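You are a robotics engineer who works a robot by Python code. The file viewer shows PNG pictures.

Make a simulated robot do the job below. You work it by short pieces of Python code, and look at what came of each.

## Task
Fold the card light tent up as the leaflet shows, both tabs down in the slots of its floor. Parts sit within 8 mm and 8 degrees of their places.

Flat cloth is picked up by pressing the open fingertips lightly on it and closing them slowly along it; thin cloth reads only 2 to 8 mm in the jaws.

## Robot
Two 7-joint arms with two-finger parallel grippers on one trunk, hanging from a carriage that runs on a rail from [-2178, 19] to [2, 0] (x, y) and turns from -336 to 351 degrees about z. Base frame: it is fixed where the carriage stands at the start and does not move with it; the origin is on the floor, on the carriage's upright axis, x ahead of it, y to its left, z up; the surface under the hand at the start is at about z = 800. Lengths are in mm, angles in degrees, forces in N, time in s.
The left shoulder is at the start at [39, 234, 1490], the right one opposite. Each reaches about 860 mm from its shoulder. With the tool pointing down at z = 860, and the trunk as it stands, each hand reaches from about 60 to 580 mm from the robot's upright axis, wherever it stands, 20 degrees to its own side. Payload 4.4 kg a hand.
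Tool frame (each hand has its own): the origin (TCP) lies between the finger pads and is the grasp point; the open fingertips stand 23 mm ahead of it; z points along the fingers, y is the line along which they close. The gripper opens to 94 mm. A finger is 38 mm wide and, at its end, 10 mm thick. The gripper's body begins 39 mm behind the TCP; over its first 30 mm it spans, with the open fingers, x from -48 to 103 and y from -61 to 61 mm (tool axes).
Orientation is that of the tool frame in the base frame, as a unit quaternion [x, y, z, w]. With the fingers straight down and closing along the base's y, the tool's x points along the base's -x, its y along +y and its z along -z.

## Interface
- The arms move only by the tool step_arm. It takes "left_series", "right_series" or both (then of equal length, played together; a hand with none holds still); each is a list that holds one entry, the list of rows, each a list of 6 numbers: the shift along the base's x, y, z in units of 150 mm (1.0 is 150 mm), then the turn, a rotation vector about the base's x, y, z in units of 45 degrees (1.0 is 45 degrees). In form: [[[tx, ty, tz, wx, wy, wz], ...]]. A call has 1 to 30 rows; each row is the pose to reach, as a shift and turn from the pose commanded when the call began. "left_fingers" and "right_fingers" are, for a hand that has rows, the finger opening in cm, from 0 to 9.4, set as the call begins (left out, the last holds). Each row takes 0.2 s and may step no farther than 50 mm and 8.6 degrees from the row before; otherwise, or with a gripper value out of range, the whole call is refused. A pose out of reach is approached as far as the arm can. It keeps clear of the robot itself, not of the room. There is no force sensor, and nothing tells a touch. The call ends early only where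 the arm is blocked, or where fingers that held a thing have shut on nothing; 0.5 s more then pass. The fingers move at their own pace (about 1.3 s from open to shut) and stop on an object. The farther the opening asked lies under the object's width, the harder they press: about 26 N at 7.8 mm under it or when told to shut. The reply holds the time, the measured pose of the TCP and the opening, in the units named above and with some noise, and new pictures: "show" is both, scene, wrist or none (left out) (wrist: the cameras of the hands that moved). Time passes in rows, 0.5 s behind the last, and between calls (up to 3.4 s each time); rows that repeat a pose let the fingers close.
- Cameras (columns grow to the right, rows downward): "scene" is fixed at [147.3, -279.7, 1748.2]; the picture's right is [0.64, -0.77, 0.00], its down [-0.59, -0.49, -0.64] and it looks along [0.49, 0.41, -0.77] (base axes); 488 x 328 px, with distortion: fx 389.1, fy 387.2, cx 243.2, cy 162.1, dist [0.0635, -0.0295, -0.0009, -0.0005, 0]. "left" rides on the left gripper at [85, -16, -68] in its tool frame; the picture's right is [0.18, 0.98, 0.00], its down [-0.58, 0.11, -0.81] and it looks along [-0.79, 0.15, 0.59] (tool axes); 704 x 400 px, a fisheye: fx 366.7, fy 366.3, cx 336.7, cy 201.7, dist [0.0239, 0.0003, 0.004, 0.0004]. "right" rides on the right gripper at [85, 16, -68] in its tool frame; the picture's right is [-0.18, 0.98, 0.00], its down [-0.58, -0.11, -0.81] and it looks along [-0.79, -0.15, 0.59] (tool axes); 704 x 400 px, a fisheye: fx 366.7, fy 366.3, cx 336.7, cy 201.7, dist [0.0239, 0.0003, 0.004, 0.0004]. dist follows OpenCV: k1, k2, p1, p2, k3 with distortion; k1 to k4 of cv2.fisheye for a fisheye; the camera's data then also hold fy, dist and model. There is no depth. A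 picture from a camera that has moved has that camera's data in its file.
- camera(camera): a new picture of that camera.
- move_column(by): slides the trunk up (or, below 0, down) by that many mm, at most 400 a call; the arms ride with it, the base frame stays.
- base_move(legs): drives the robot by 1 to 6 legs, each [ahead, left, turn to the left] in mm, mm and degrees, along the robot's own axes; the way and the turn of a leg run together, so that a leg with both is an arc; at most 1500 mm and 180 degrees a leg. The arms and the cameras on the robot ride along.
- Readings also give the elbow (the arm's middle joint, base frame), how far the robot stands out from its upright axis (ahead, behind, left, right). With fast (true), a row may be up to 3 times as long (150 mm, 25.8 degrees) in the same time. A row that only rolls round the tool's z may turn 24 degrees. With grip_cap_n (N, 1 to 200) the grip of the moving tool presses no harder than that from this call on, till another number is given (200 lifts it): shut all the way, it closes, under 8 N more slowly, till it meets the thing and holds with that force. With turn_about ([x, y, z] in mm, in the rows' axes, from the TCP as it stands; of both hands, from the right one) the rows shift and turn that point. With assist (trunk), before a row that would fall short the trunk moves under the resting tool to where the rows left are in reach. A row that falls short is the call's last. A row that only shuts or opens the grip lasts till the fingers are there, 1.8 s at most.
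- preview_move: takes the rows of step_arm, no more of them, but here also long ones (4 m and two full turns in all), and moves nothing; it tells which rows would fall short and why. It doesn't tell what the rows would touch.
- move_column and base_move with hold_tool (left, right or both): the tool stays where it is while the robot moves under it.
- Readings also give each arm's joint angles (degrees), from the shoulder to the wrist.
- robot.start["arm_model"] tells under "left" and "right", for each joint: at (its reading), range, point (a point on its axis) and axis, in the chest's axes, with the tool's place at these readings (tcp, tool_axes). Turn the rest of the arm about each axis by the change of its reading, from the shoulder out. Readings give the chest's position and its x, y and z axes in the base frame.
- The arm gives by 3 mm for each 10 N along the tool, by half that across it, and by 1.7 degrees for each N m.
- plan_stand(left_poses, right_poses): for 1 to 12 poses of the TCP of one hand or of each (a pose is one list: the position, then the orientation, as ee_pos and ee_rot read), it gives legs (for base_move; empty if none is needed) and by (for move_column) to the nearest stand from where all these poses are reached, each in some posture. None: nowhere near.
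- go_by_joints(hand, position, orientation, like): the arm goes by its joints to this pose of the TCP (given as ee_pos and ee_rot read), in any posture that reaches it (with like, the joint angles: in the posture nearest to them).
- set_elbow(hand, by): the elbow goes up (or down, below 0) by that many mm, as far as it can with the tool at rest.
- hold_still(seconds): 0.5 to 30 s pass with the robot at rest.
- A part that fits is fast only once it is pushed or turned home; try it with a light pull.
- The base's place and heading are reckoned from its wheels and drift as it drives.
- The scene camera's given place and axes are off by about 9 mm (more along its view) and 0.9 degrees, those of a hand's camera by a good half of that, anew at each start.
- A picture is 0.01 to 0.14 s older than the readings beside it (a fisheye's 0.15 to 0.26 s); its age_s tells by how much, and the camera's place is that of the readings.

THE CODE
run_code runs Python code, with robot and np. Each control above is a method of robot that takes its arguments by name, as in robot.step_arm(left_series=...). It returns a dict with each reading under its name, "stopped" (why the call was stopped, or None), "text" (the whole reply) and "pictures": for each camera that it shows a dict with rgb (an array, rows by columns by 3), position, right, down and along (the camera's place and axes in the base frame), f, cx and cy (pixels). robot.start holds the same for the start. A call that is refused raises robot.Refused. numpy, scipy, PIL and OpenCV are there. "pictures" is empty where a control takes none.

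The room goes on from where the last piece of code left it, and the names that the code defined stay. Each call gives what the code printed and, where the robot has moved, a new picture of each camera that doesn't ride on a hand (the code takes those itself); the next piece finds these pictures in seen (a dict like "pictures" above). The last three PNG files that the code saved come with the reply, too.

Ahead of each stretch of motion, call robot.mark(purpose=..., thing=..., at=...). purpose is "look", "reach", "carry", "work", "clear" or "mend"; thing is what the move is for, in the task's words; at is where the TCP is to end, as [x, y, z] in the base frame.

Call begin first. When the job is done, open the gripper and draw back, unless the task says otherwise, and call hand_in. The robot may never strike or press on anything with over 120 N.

Request:
begin()

```text
The code runs in /workdir/runs/start0.
clock: 0.0
left_ee_pos: [418.2, 394.7, 1037.8]
left_ee_rot: [0.0, 1.0, 0.0, 0.0]
left_finger_gap: 94.3
left_joint angles: [4.4, 22.8, 4.0, 98.9, 23.1, -104.1, -0.3]
left_elbow: [95.6, 382.0, 1145.9]
right_ee_pos: [515.0, -42.1, 1119.9]
right_ee_rot: [0.0, 1.0, 0.0, 0.0]
right_finger_gap: 93.9
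right_joint angles: [50.9, 16.2, -66.7, 86.2, 51.9, -96.0, 60.0]
right_elbow: [333.4, -310.3, 1266.3]
trunk travel left (down, up): [-627.0, 143.0]
robot x, y, heading: [-3.2, -1.7, 0.0]
stands out: [570.0, 94.0, 456.0, 389.0]
chest position: [-0.7, 0.9, 1488.2]
chest axes: [[1.0, 0.0, 0.0], [0.0, 1.0, 0.0], [0.0, 0.0, 1.0]]
at 0 s; pictures: scene
```

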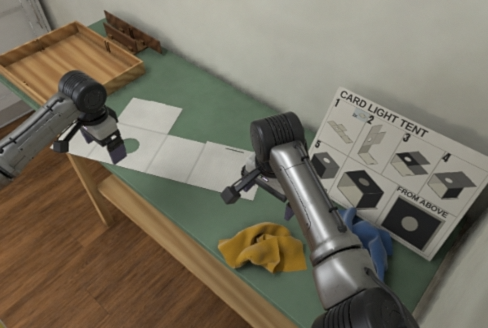

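```python
from PIL import Image
import cv2
print(robot.start.keys())
print(robot.start['arm_model'])
P={}
for c in ['scene','left','right']:
    r=robot.camera(camera=c)
    P[c]=r['pictures'][c]
    print({k:v for k,v in P[c].items() if k!='rgb'})
def save(p,name,s=2,box=None):
    im=Image.fromarray(p['rgb'] if isinstance(p,dict) else p)
    if box: im=im.crop(box)
    im=im.resize((int(im.width*s),int(im.height*s)),Image.LANCZOS); im.save(name)
save(P['scene'],'s.png',3);save(P['left'],'l.png');save(P['right'],'r.png')
```

```text
dict_keys(['stopped', 'text', 'clock', 'left_ee_pos', 'left_ee_rot', 'left_finger_gap', 'left_joint angles', 'left_elbow', 'right_ee_pos', 'right_ee_rot', 'right_finger_gap', 'right_joint angles', 'right_elbow', 'trunk travel left (down, up)', 'robot x, y, heading', 'stands out', 'chest position', 'chest axes', 'pictures', 'arm_model'])
{'left': {'at': [4.39, 22.79, 4.03, 98.88, 23.07, -104.13, -0.25], 'range': [[-66.0, 170.0], [-23.0, 147.0], [-147.0, 147.0], [2.0, 144.0], [-164.0, 164.0], [-115.0, 115.0], [-172.0, 172.0]], 'point': [[40.0, 161.4, 0.0], [40.0, 234.4, 0.0], [47.9, 277.9, -103.3], [97.4, 381.5, -341.0], [205.4, 394.2, -343.5], [420.1, 395.1, -289.5], [420.1, 395.1, -344.5]], 'axis': [[0.0, -1.0, 0.0], [0.9971, 0.0, 0.0765], [-0.0705, -0.3874, 0.9192], [0.0996, -0.9196, -0.3799], [-0.9698, -0.0042, -0.244], [0.0043, -1.0, 0.0], [0.0001, 0.0, 1.0]], 'slides': [False, False, False, False, False, False, False], 'tcp': [420.1, 395.1, -451.5], 'tool_axes': [[-1.0, 0.0001, 0.0001], [0.0001, 1.0, 0.0], [-0.0001, 0.0, -1.0]]}, 'right': {'at': [50.94, 16.2, -66.75, 86.16, 51.9, -95.99, 60.03], 'range': [[-66.0, 170.0], [-23.0, 147.0], [-147.0, 147.0], [2.0, 144.0], [-164.0, 164.0], [-115.0, 115.0], [-172.0, 172.0]], 'point': [[40.0, -161.4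, 0.0], [40.0, -234.3, 0.0], [123.8, -265.7, -68.0], [333.2, -311.2, -222.1], [407.3, -232.0, -230.4], [517.3, -41.3, -207.4], [517.3, -41.3, -262.4]], 'axis': [[0.0, -1.0, 0.0], [-0.6302, 0.0, -0.7765], [0.7456, -0.2789, -0.6051], [0.4935, -0.3791, 0.7828], [0.4967, 0.8616, 0.1041], [0.8663, -0.4994, 0.0001], [0.0, -0.0002, -1.0]], 'slides': [False, False, False, False, False, False, False], 'tcp': [517.3, -41.3, -369.4], 'tool_axes': [[-1.0, -0.0001, 0.0], [-0.0001, 1.0, -0.0002], [0.0, -0.0002, -1.0]]}}
{'position': array([ 147.3, -279.7, 1748.2]), 'right': array([ 0.6362, -0.7715,  0.    ]), 'down': array([-0.5934, -0.4893, -0.639 ]), 'along': array([ 0.493 ,  0.4066, -0.7692]), 'f': 389.1, 'cx': 243.2, 'cy': 162.1, 'fy': 387.2, 'dist': array([ 0.0635, -0.0295, -0.0009, -0.0005,  0.    ]), 'model': 'radial', 'age_s': 0.031}
{'position': array([ 333.5,  377.8, 1107.2]), 'right': array([-1.836e-01,  9.830e-01,  8.000e-04]), 'down': array([0.582 , 0.1081, 0.8061]), 'along': array([ 0.7923,  0.1485, -0.5919]), 'f': 366.7, 'cx': 336.7, 'cy': 201.7, 'fy': 366.3, 'dist': array([0.0239, 0.0003, 0.004 , 0.0004]), 'model': 'fisheye', 'age_s': 0.231}
{'position': array([ 430.2,  -24.9, 1189.2]), 'right': array([ 1.855e-01,  9.826e-01, -9.000e-04]), 'down': array([ 0.5812, -0.1091,  0.8064]), 'along': array([ 0.7923, -0.1502, -0.5914]), 'f': 366.7, 'cx': 336.7, 'cy': 201.7, 'fy': 366.3, 'dist': array([0.0239, 0.0003, 0.004 , 0.0004]), 'model': 'fisheye', 'age_s': 0.19}
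at 0 s; pictures: s.png, l.png, r.png
```

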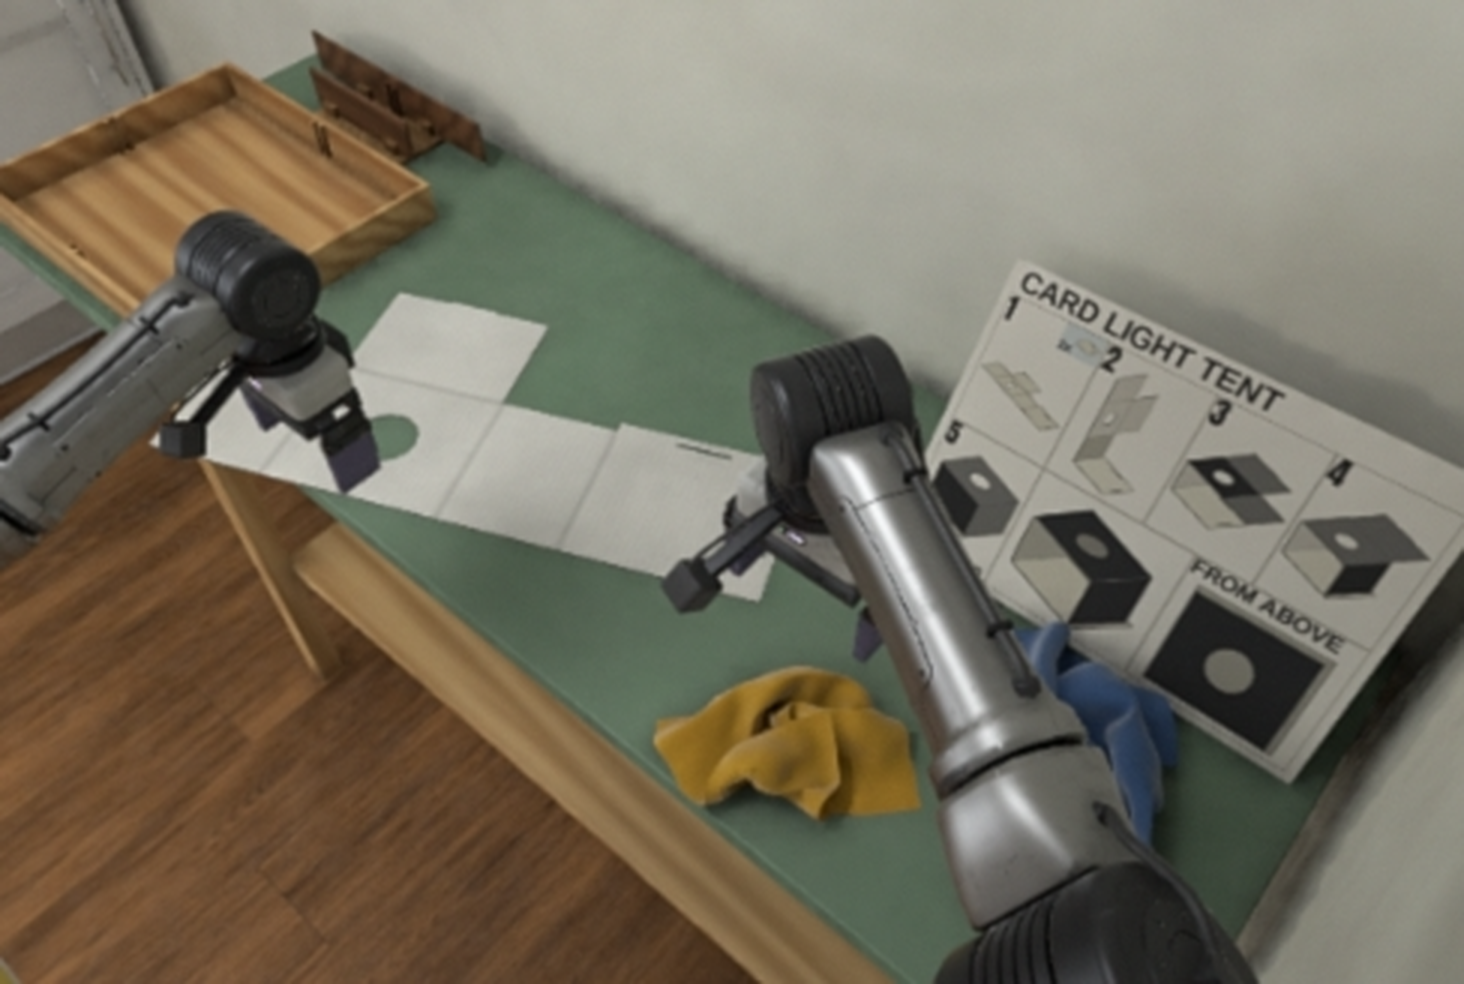

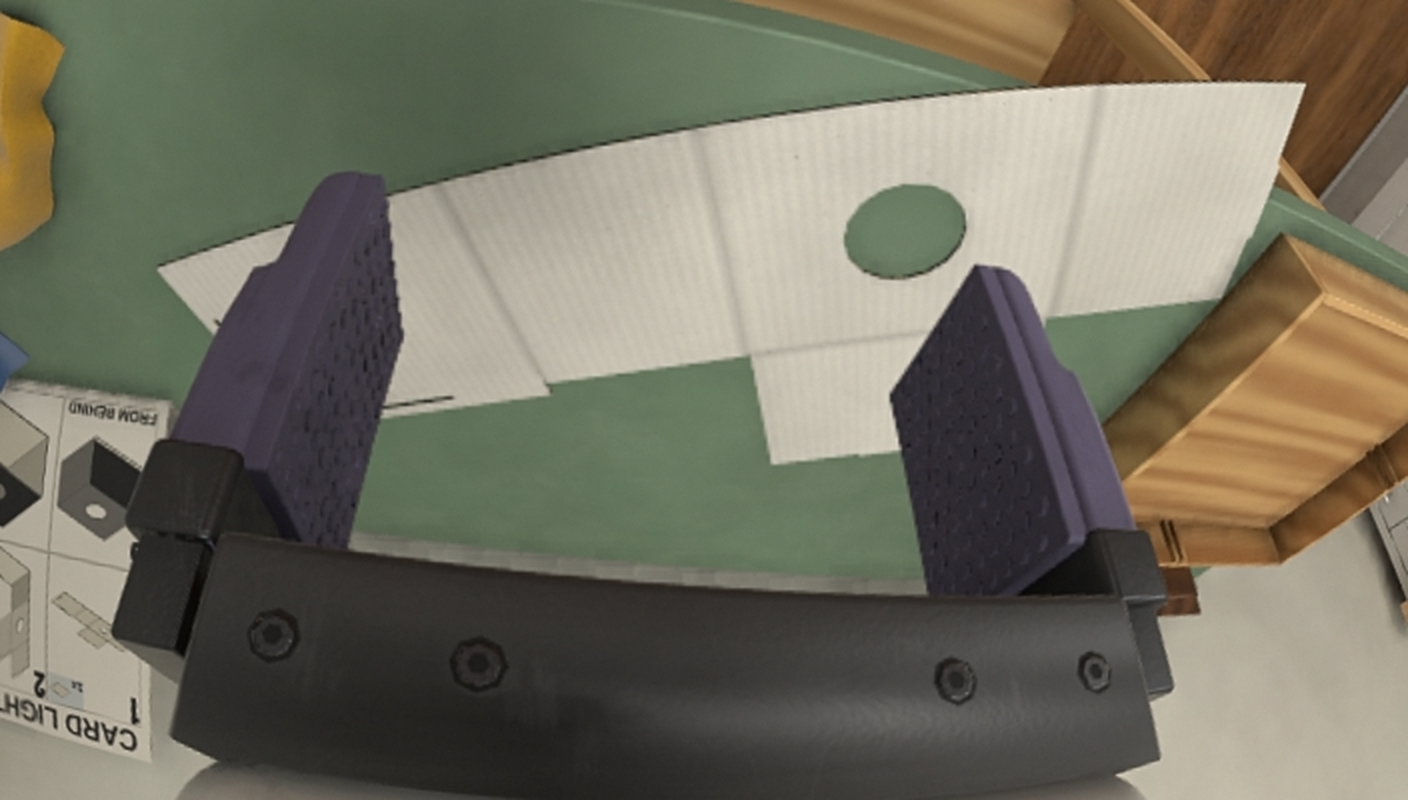

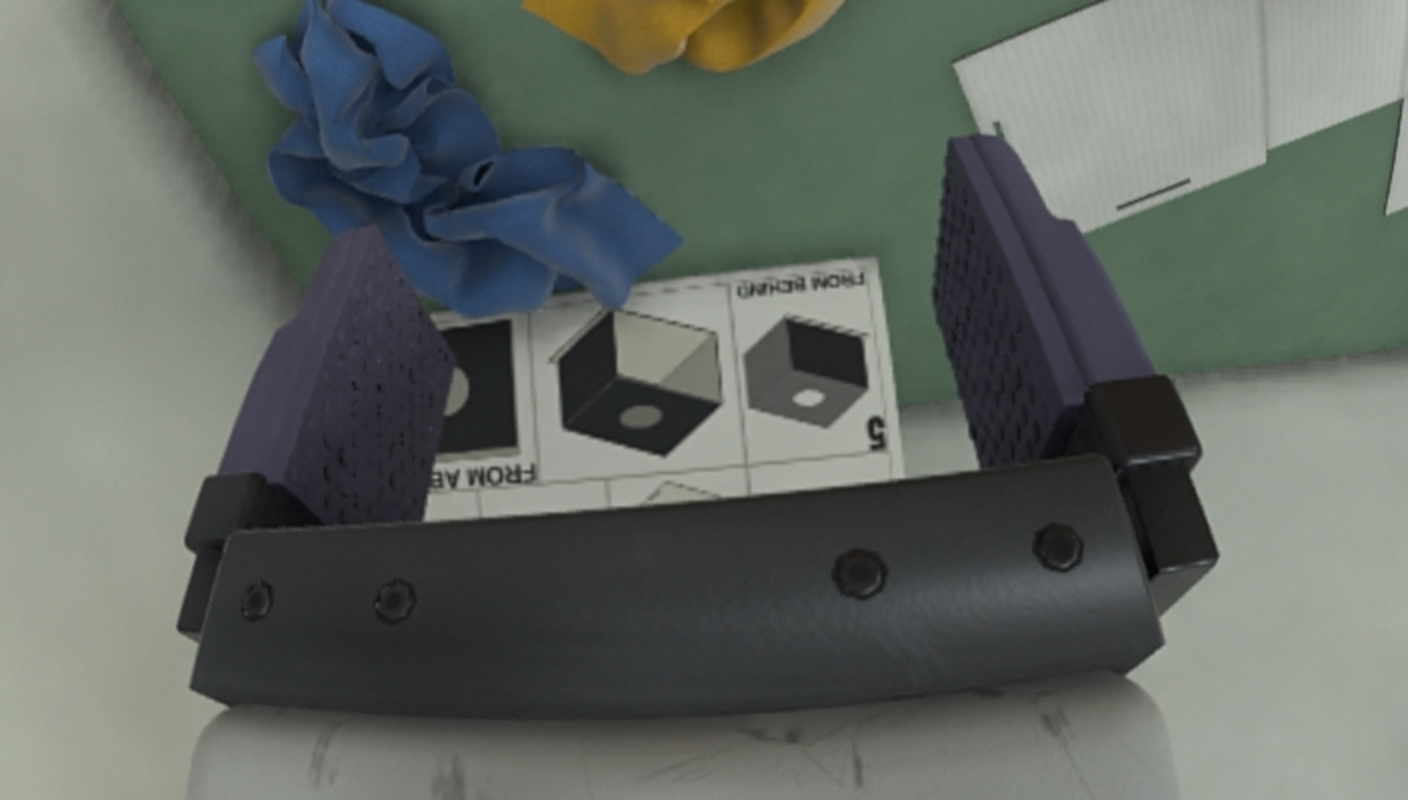

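```python
from scipy.spatial.transform import Rotation as R
def axes(p): 
    M=np.array([p['right'],p['down'],p['along']],float)
    u,s,vt=np.linalg.svd(M); return u@vt
def proj(p,X):
    X=np.asarray(X,float); sh=X.shape[:-1]
    c=(X.reshape(-1,3)-p['position'])@axes(p).T
    d=p['dist']
    if p['model']=='fisheye':
        r=np.hypot(c[:,0],c[:,1]); th=np.arctan2(r,c[:,2])
        td=th*(1+d[0]*th**2+d[1]*th**4+d[2]*th**6+d[3]*th**8)
        k=td/np.maximum(r,1e-9); x=c[:,0]*k;y=c[:,1]*k
    else:
        a=c[:,0]/c[:,2];b=c[:,1]/c[:,2];r2=a*a+b*b
        k=1+d[0]*r2+d[1]*r2**2+d[4]*r2**3
        x=a*k+2*d[2]*a*b+d[3]*(r2+2*a*a);y=b*k+d[2]*(r2+2*b*b)+2*d[3]*a*b
    return np.stack([p['f']*x+p['cx'],p['fy']*y+p['cy']],-1).reshape(*sh,2)
def ray(p,uv):
    x=(uv[0]-p['cx'])/p['f'];y=(uv[1]-p['cy'])/p['fy'];d=p['dist']
    if p['model']=='fisheye':
        td=np.hypot(x,y);th=td
        for i in range(20): th=td/(1+d[0]*th**2+d[1]*th**4+d[2]*th**6+d[3]*th**8)
        v=np.array([x/td*np.sin(th),y/td*np.sin(th),np.cos(th)])
    else:
        K=np.array([[p['f'],0,p['cx']],[0,p['fy'],p['cy']],[0,0,1]])
        q=cv2.undistortPoints(np.array([[uv]],float),K,np.array(d))[0,0]; v=np.array([q[0],q[1],1]);v/=np.linalg.norm(v)
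    return axes(p).T@v
def onz(p,uv,z=801):
    v=ray(p,uv);o=np.array(p['position']);return o+v*(z-o[2])/v[2]
def tri(*obs):
    A=np.zeros((3,3));b=np.zeros(3)
    for p,uv in obs:
        v=ray(p,uv);M=np.eye(3)-np.outer(v,v);A+=M;b+=M@p['position']
    X=np.linalg.solve(A,b)
    return X,[np.round(proj(p,X)-uv,1) for p,uv in obs]
def avg(c,n=8):
    ps=[robot.camera(camera=c)['pictures'][c] for i in range(n)]
    p=dict(ps[-1]);p['rgb']=np.mean([q['rgb'] for q in ps],0).round().astype(np.uint8)
    for k in ['position','right','down','along']: p[k]=np.mean([q[k] for q in ps],0)
    return p
def top(p,z=801,x=(250,850),y=(-100,800),s=1.6,grid=True):
    xs=np.arange(x[1],x[0],-1/s);ys=np.arange(y[1],y[0],-1/s)
    X,Y=np.meshgrid(xs,ys,indexing='ij')
    uv=proj(p,np.stack([X,Y,np.full_like(X,z)],-1)).astype(np.float32)
    im=cv2.remap(p['rgb'],uv[...,0],uv[...,1],cv2.INTER_CUBIC)
    if grid:
        for gx in range(int(np.ceil(x[0]/50)*50),x[1],50):
            for gy in range(int(np.ceil(y[0]/50)*50),y[1],50):
                cv2.circle(im,(int((y[1]-gy)*s),int((x[1]-gx)*s)),2,(255,0,0),-1)
            cv2.putText(im,str(gx),(2,int((x[1]-gx)*s)),0,0.45,(255,255,0),1)
        for gy in range(int(np.ceil(y[0]/50)*50),y[1],50): cv2.putText(im,str(gy),(int((y[1]-gy)*s)-12,12),0,0.45,(255,255,0),1)
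    return im
P0={c:avg(c) for c in ['scene','left','right']}
save(P0['scene'],'s.png',7,(300,80,488,270))
save(top(P0['scene']),'ts.png',1);save(top(P0['left']),'tl.png',1)
```

```text
at 0 s; pictures: s.png, ts.png, tl.png
```

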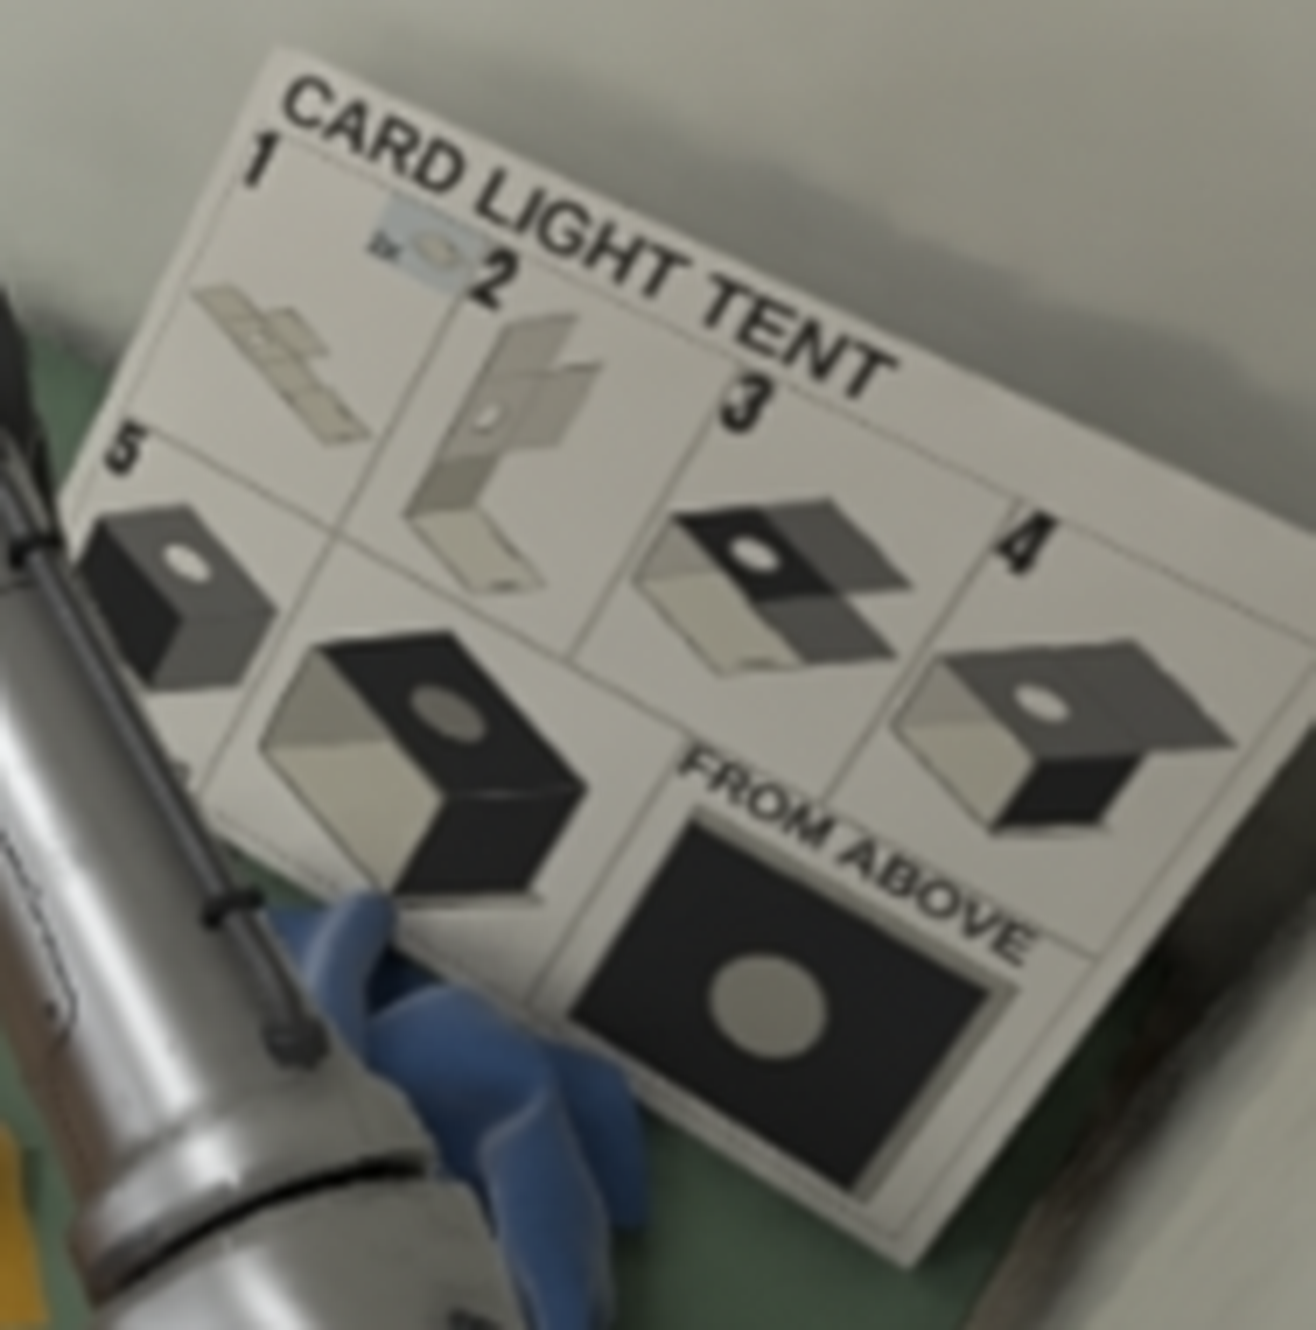

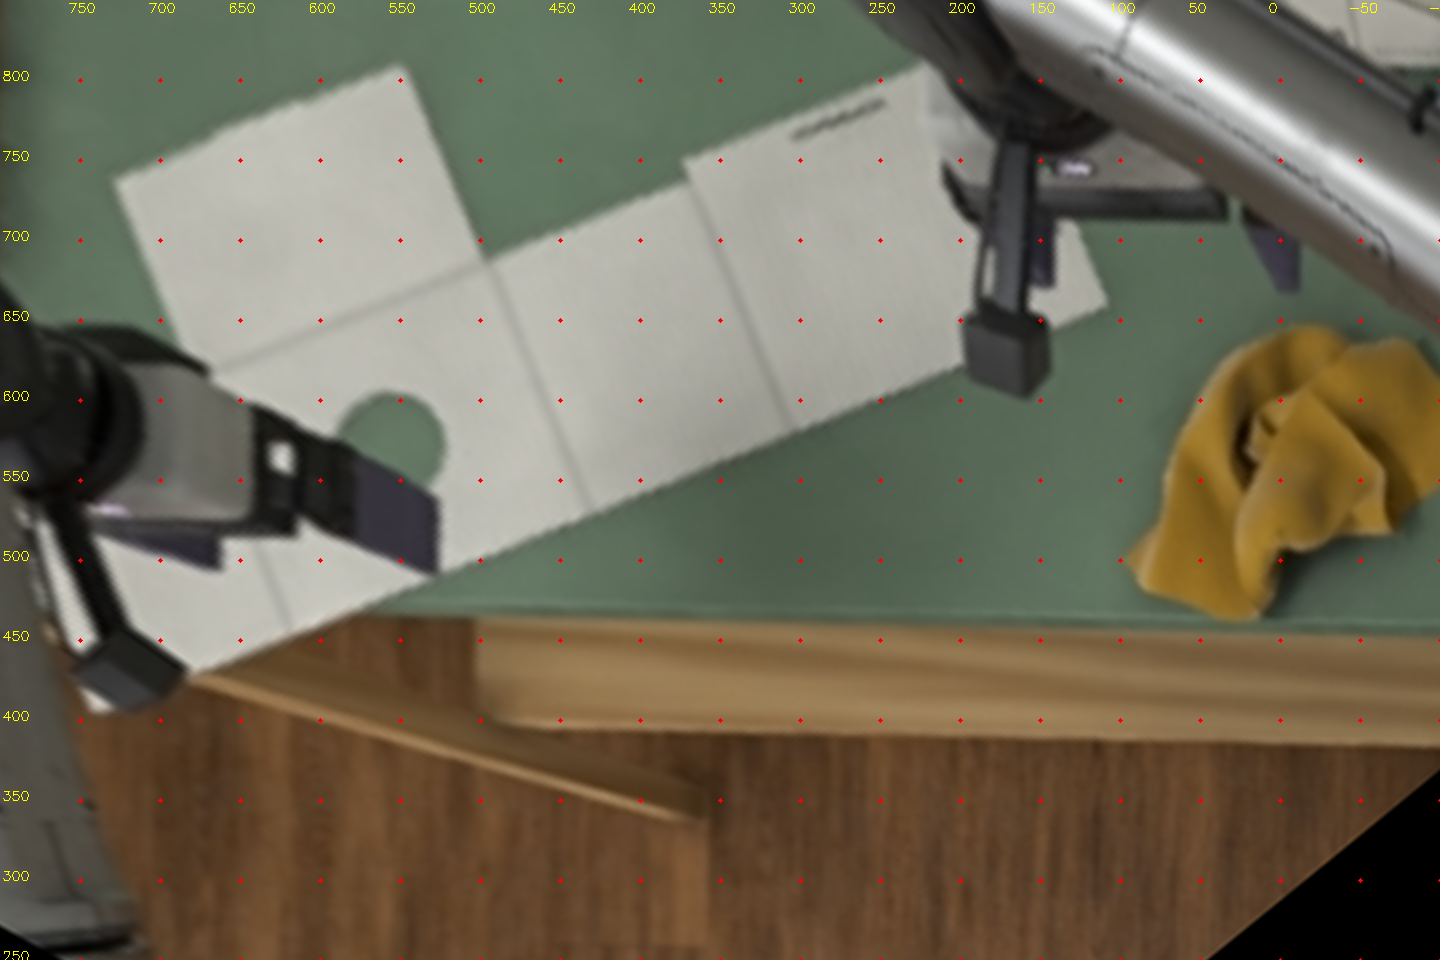

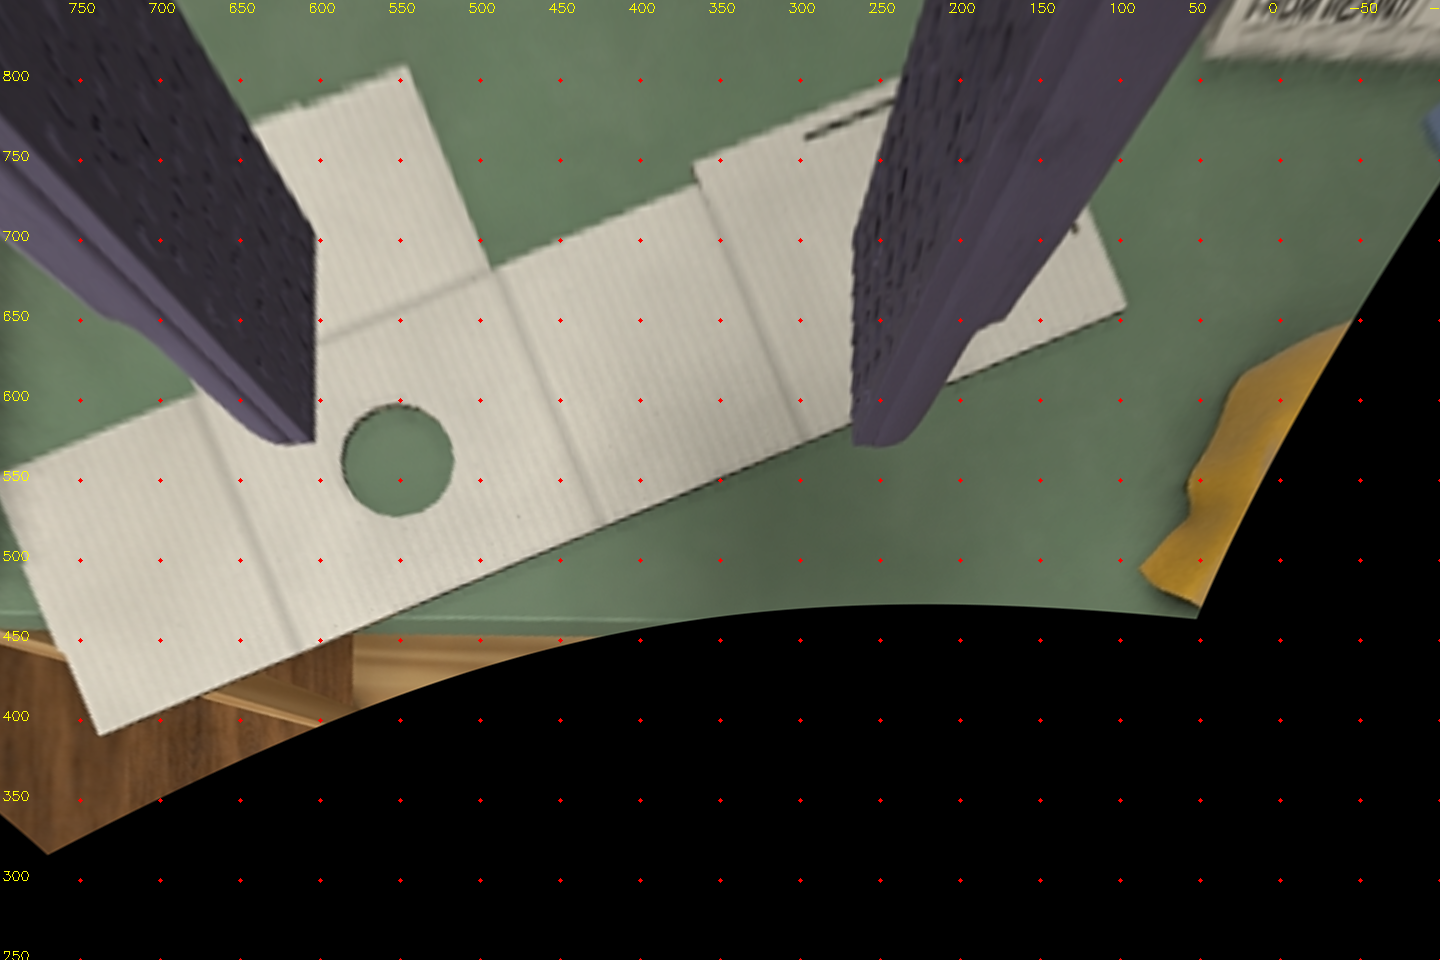

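```python
save(P0['left'],'l1.png',6,(480,20,704,200))
save(P0['left'],'l2.png',5,(170,130,470,260))
save(P0['right'],'r1.png',6,(460,0,704,140))
```

```text
at 0 s; pictures: l1.png, l2.png, r1.png
```

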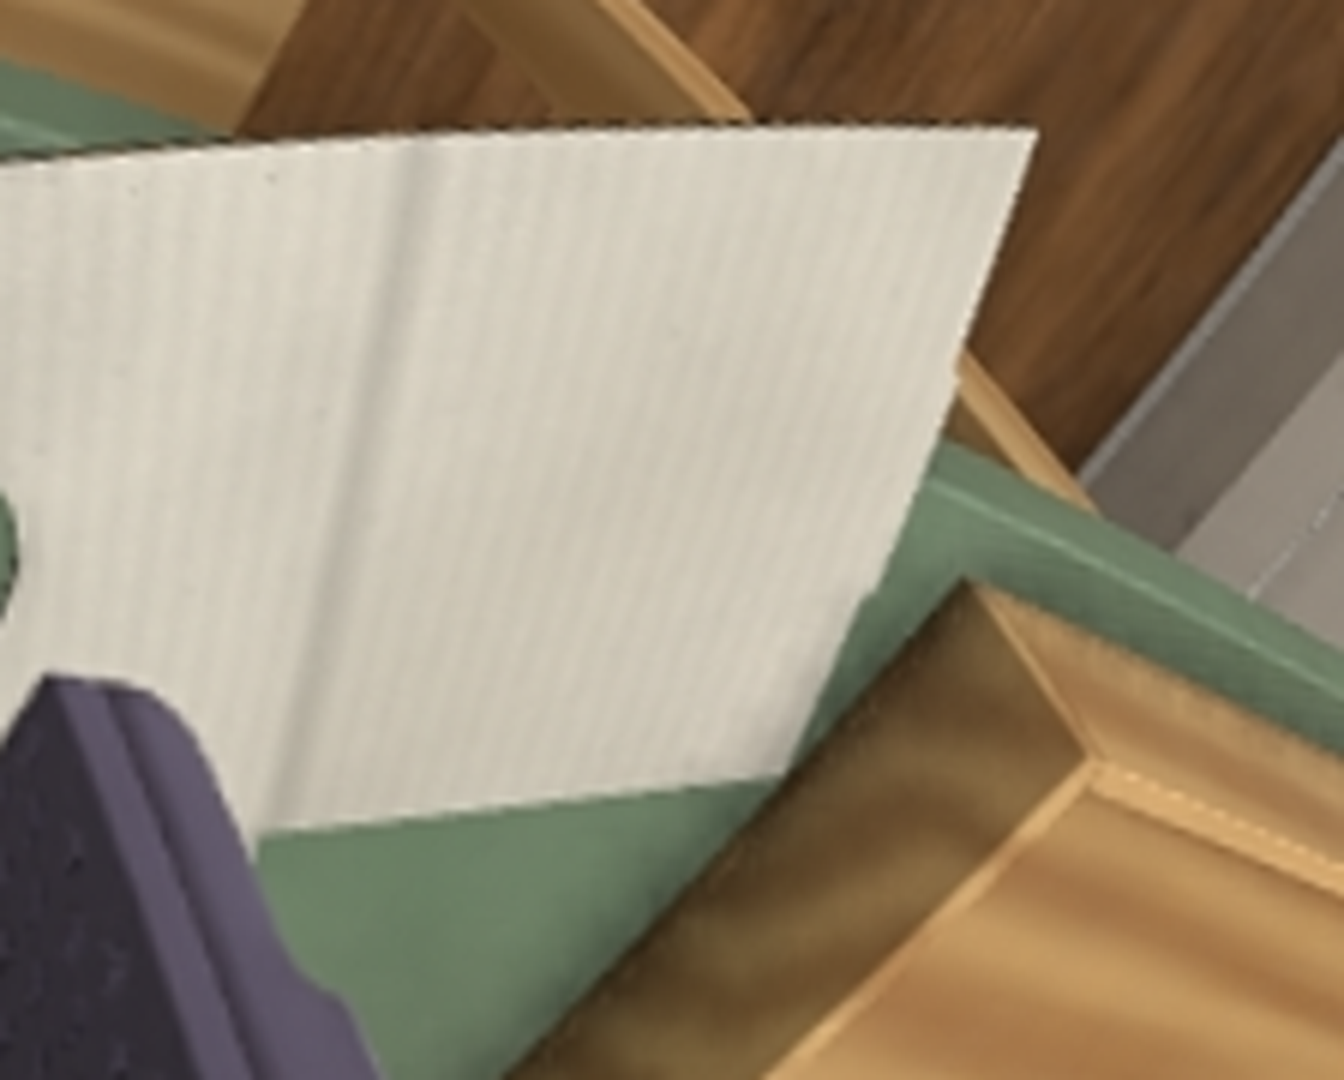

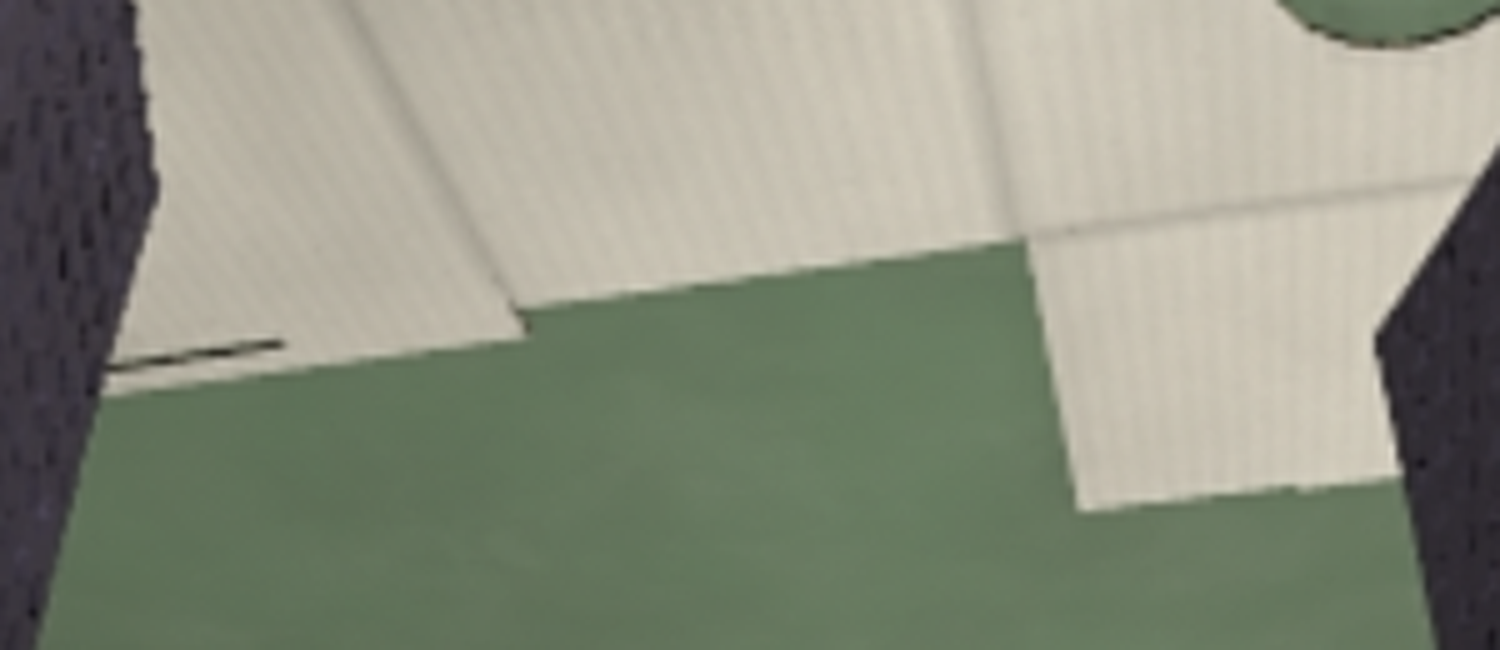

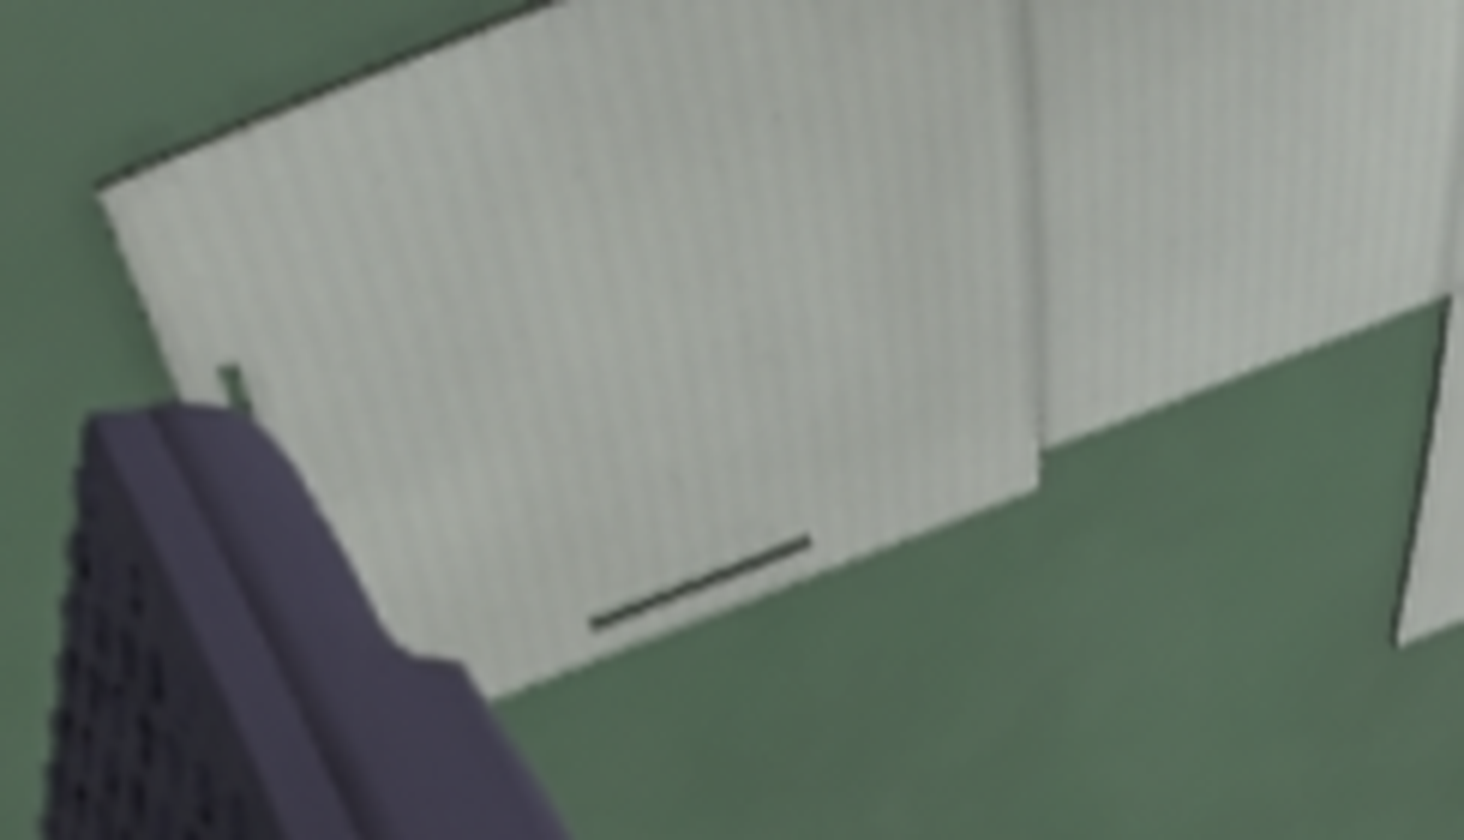

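```python
save(top(P0['right'],x=(550,950),y=(0,600),s=2.4),'tr.png',1)
save(top(P0['left'],x=(300,1000),y=(300,1100),s=1.8),'tl.png',1)
save(np.ascontiguousarray(P0['right']['rgb'][120:265,200:460][::-1,::-1]),'r1.png',5.5)
```

```text
at 0 s; pictures: tr.png, tl.png, r1.png
```

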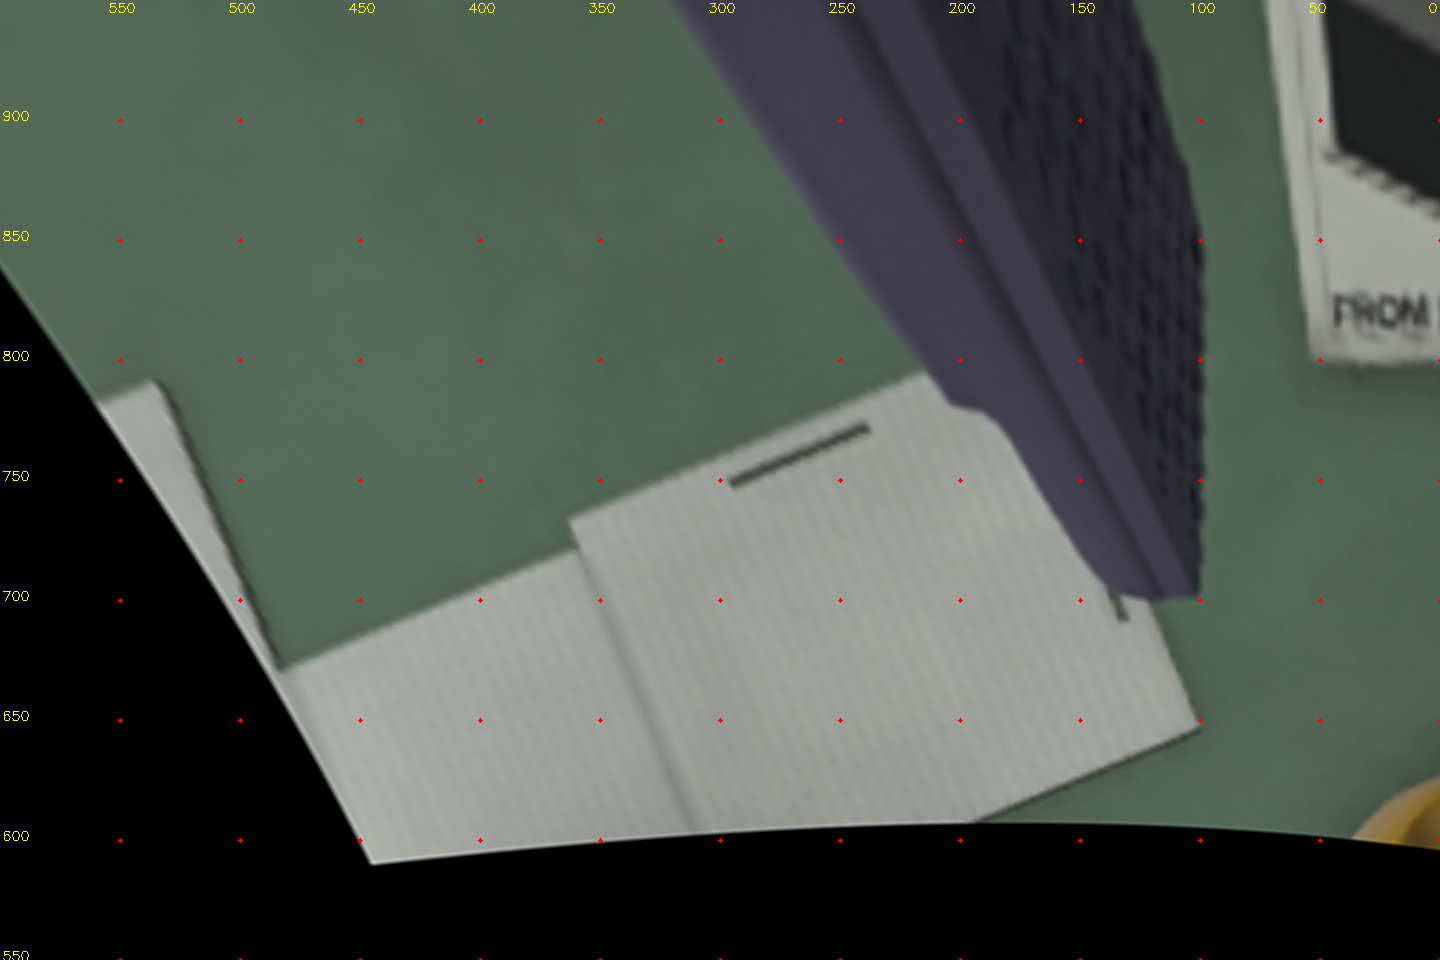

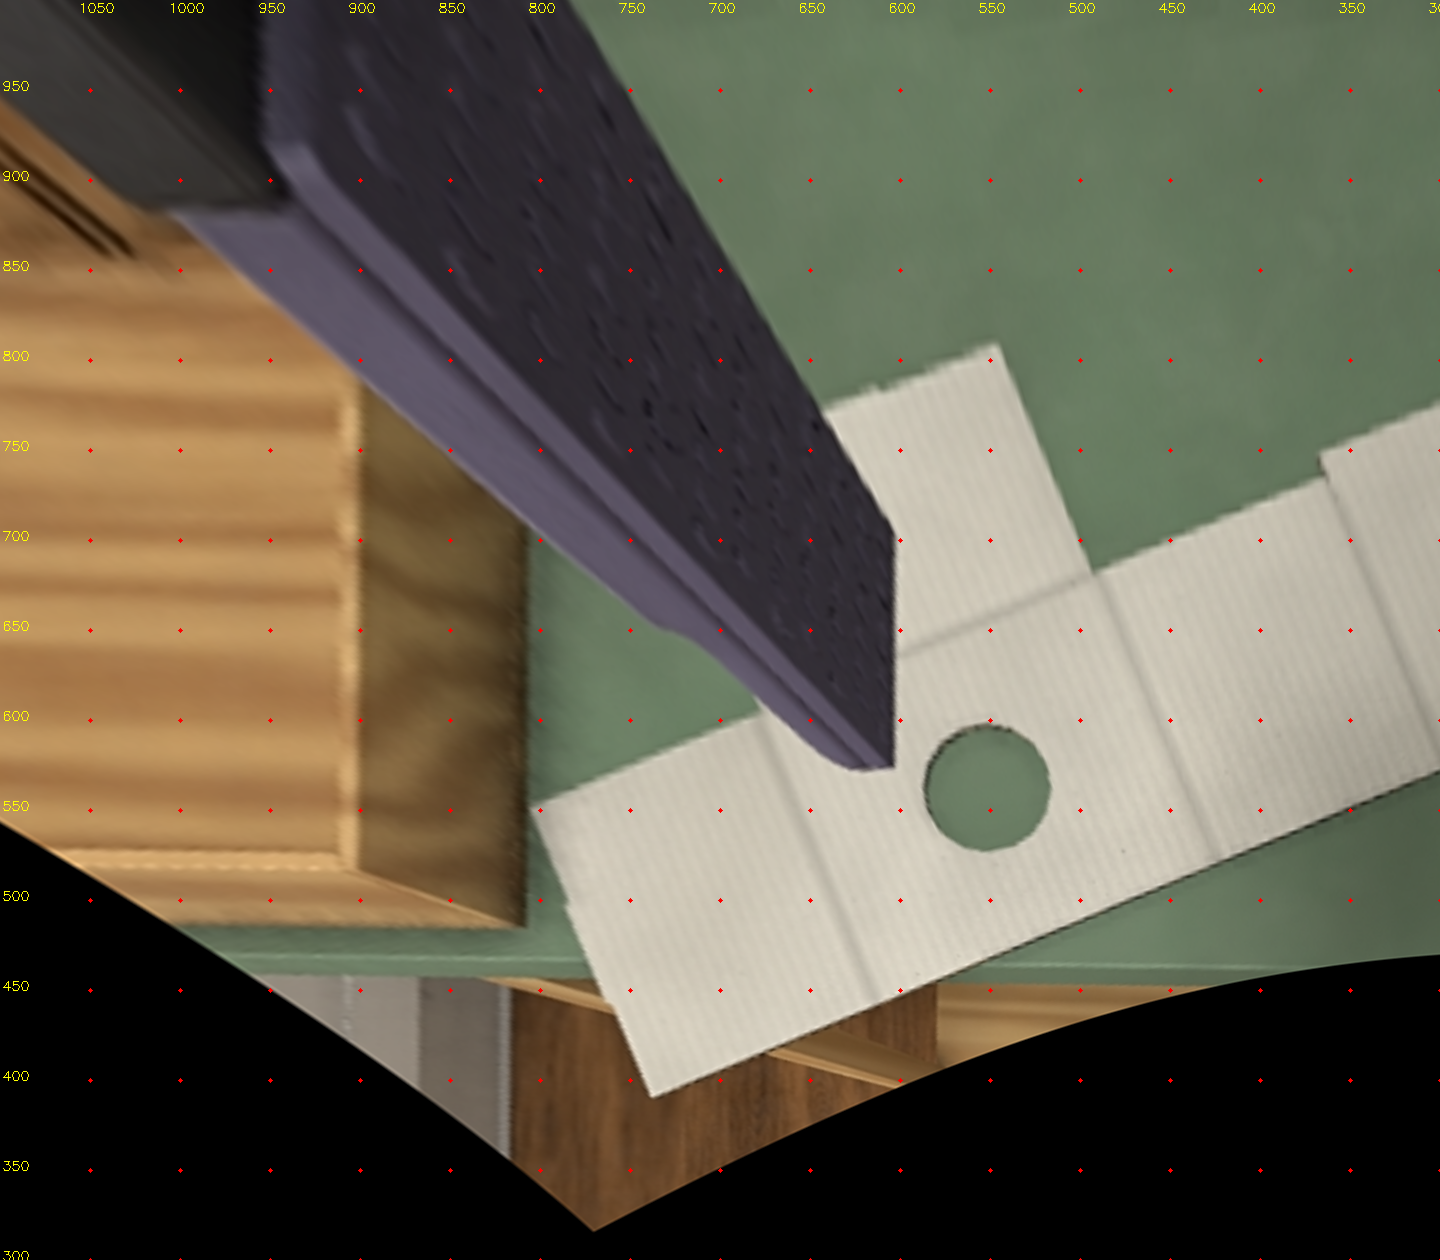

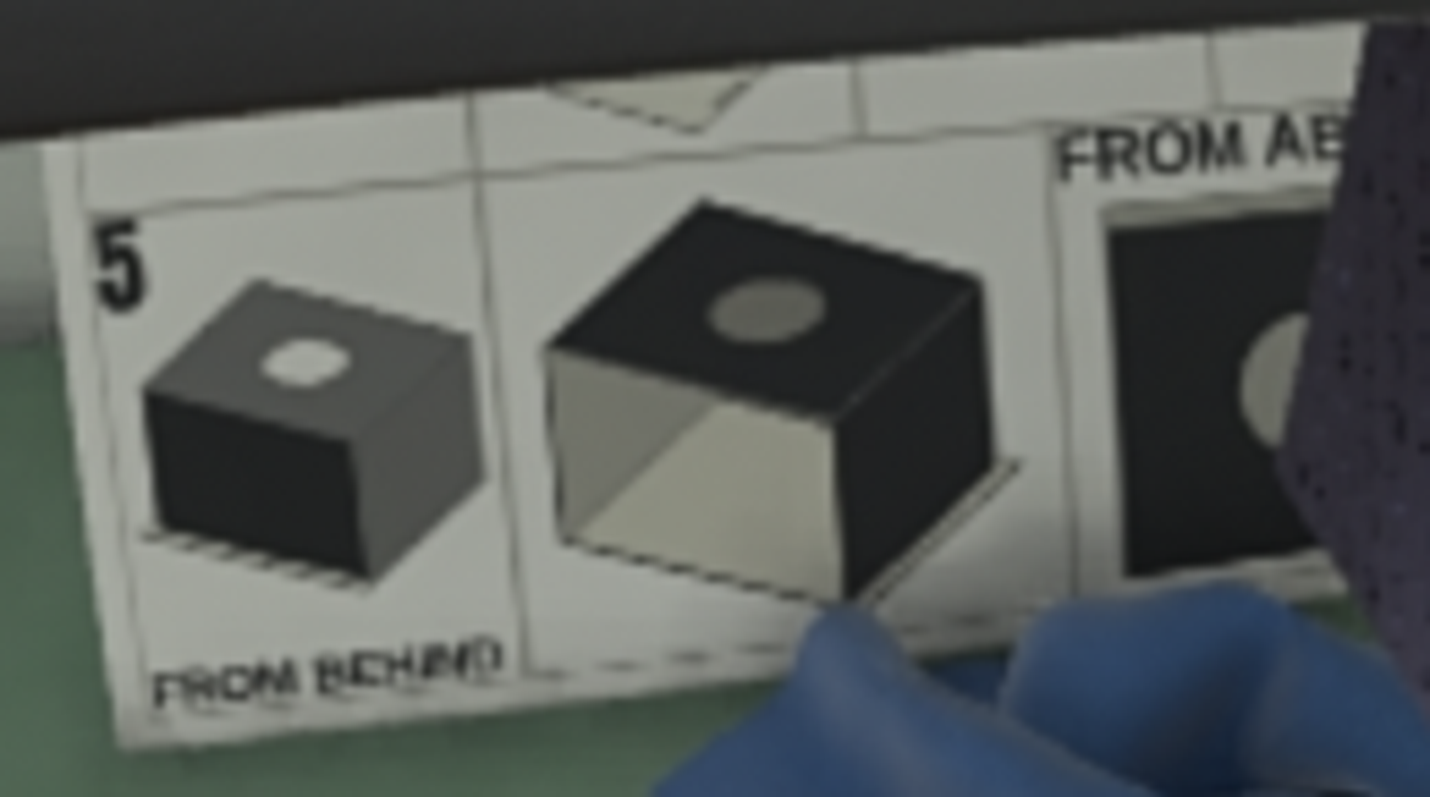

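```python
from scipy.optimize import least_squares
from scipy.ndimage import map_coordinates, gaussian_filter1d
def adj(p,o):
    q=dict(p);A=axes(p)
    q['position']=np.array(p['position'])+A.T@o[:3]
    A2=R.from_rotvec(np.radians(o[3:6])).as_matrix()@A
    q['right'],q['down'],q['along']=A2;return q
def cframe(ox,oy,psi,z):
    s,c=np.sin(np.radians(psi)),np.cos(np.radians(psi))
    return np.array([ox,oy,z]),np.array([[s,c,0],[-c,s,0],[0,0,1.]])
G=dict(ox=573,oy=293,psi=22.3,z=803,Lf=213,Df=184,D=171,H=138,W=203,HB=137,g0=4,g1=4,HF=136,hu=-239,hv=85,hr=35,s0=70,s1=132,sv=172,su=202)
def pts(g):
    H,W,HB,D=g['H'],g['W'],g['HB'],g['D']
    return dict(fr=(g['Lf'],0),bl=(0,g['Df']),n=(0,D),h1=(0,0),h2=(-H,0),h3=(-H-W,0),e0=(-H-W-HB,0),e1=(-H-W-HB,D),h3b=(-H-W,D),f0=(-H-g['g0'],D),f1=(-H-g['g0'],D+g['HF']),f2=(-H-W+g['g1'],D+g['HF']),s0=(g['s0'],g['sv']),s1=(g['s1'],g['sv']))
obs={'left':dict(fr=(78.5,134),bl=(275.5,197),n=(272.8,191.3),h1=(218.5,91),h2=(348.5,64),h3=(549.5,43),e0=(652.7,41),e1=(610.5,148.5),h3b=(525,158.5),f0=(374.8,177.2),f1=(385.2,232),s0=(226.5,198.2)),
 'right':dict(fr=(475.6,31.8),bl=(633,80.7),n=(633.2,74.8),f0=(701.3,48.6),f1=(692.8,107.6),s0=(594.5,89.7),s1=(558,103.8)),
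 'scene':dict(fr=(252.7,199.8),bl=(206.5,140.3),h1=(185.5,181.8),h2=(145,171),f0=(166.5,133.5),f1=(182.3,108),f2=(132.5,97),s0=(225.3,147.7),s1=(243.5,152.5))}
keys=[k for k in G if k not in('hu','hv','hr','su')]
sig={'scene':np.array([5,5,8,.5,.5,.5]),'left':np.array([3,3,4,.3,.3,.3]),'right':np.array([3,3,4,.3,.3,.3])}
cams=['scene','left','right']
def res(x):
    g=dict(G);g.update(zip(keys,x));O,B=cframe(g['ox'],g['oy'],g['psi'],g['z']);pp=pts(g);r=[]
    for i,c in enumerate(cams):
        o=x[len(keys)+6*i:][:6];q=adj(P0[c],o)
        for k,uv in obs[c].items(): r+=list((proj(q,O+B@[*pp[k],0])-uv)/0.6)
        r+=list(o/sig[c])
    r.append((g['z']-803)/5);return np.array(r)
s=least_squares(res,np.r_[[G[k] for k in keys],np.zeros(18)])
sd=np.sqrt(np.diag(np.linalg.inv(s.jac.T@s.jac)))
for k,v,e in zip(keys,s.x,sd):print(k,round(v,1),round(e,1))
print(s.x[len(keys):].reshape(3,6).round(2),s.cost)
G.update(zip(keys,s.x));OFF=dict(zip(cams,s.x[len(keys):].reshape(3,6)))
def plane(p,O,e1,e2,a,b,s):
    A,Bb=np.meshgrid(np.arange(a[0],a[1],1/s),np.arange(b[1],b[0],-1/s))
    uv=proj(p,O+A[...,None]*e1+Bb[...,None]*e2).astype(np.float32)
    im=cv2.remap(p['rgb'],uv[...,0],uv[...,1],cv2.INTER_CUBIC)
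    st=50 if s<4 else 10
    for ga in range(int(np.ceil(a[0]/st)*st),int(a[1]),st):
        cv2.putText(im,str(ga),(int((ga-a[0])*s)-12,12),0,0.4,(255,255,0),1)
        for gb in range(int(np.ceil(b[0]/st)*st),int(b[1]),st):
            cv2.circle(im,(int((ga-a[0])*s),int((b[1]-gb)*s)),1,(255,0,0),-1)
            cv2.putText(im,str(gb),(2,int((b[1]-gb)*s)+4),0,0.4,(255,255,0),1)
    return im
O,B=cframe(G['ox'],G['oy'],G['psi'],G['z'])
save(plane(adj(P0['left'],OFF['left']),O,B[:,0],B[:,1],(-520,250),(-50,330),2),'a.png',1)
save(P0['scene'],'b.png',8,(30,60,150,180));save(P0['scene'],'c.png',8,(205,105,335,235))
q=adj(P0['left'],OFF['left'])
for uv in [(365,0),(440,18),(520,40),(638,73),(680,93)]: print(onz(q,uv,795).round(1))
```

```text
ox 567.6 3.2
oy 297.8 2.6
psi 22.5 0.2
z 804.1 3.3
Lf 211.5 1.6
Df 180.8 1.8
D 168.8 1.6
H 134.4 1.2
W 199.0 2.1
HB 133.3 1.7
g0 1.9 0.9
g1 2.7 3.1
HF 132.4 1.7
s0 69.3 0.9
s1 131.5 1.3
sv 168.5 1.6
[[-1.87  2.81 -5.47  0.32  0.1   0.36]
 [-1.22 -1.75  2.74 -0.41  0.05 -0.03]
 [ 1.6   2.02 -1.1   0.03 -0.07 -0.11]] 7.779947324677497
[452.7 423.6 795. ]
[453.6 493.6 795. ]
[451.4 579.9 795. ]
[433.1 750.8 795. ]
[429.6 847.3 795. ]
at 0 s; pictures: a.png, b.png, c.png
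```

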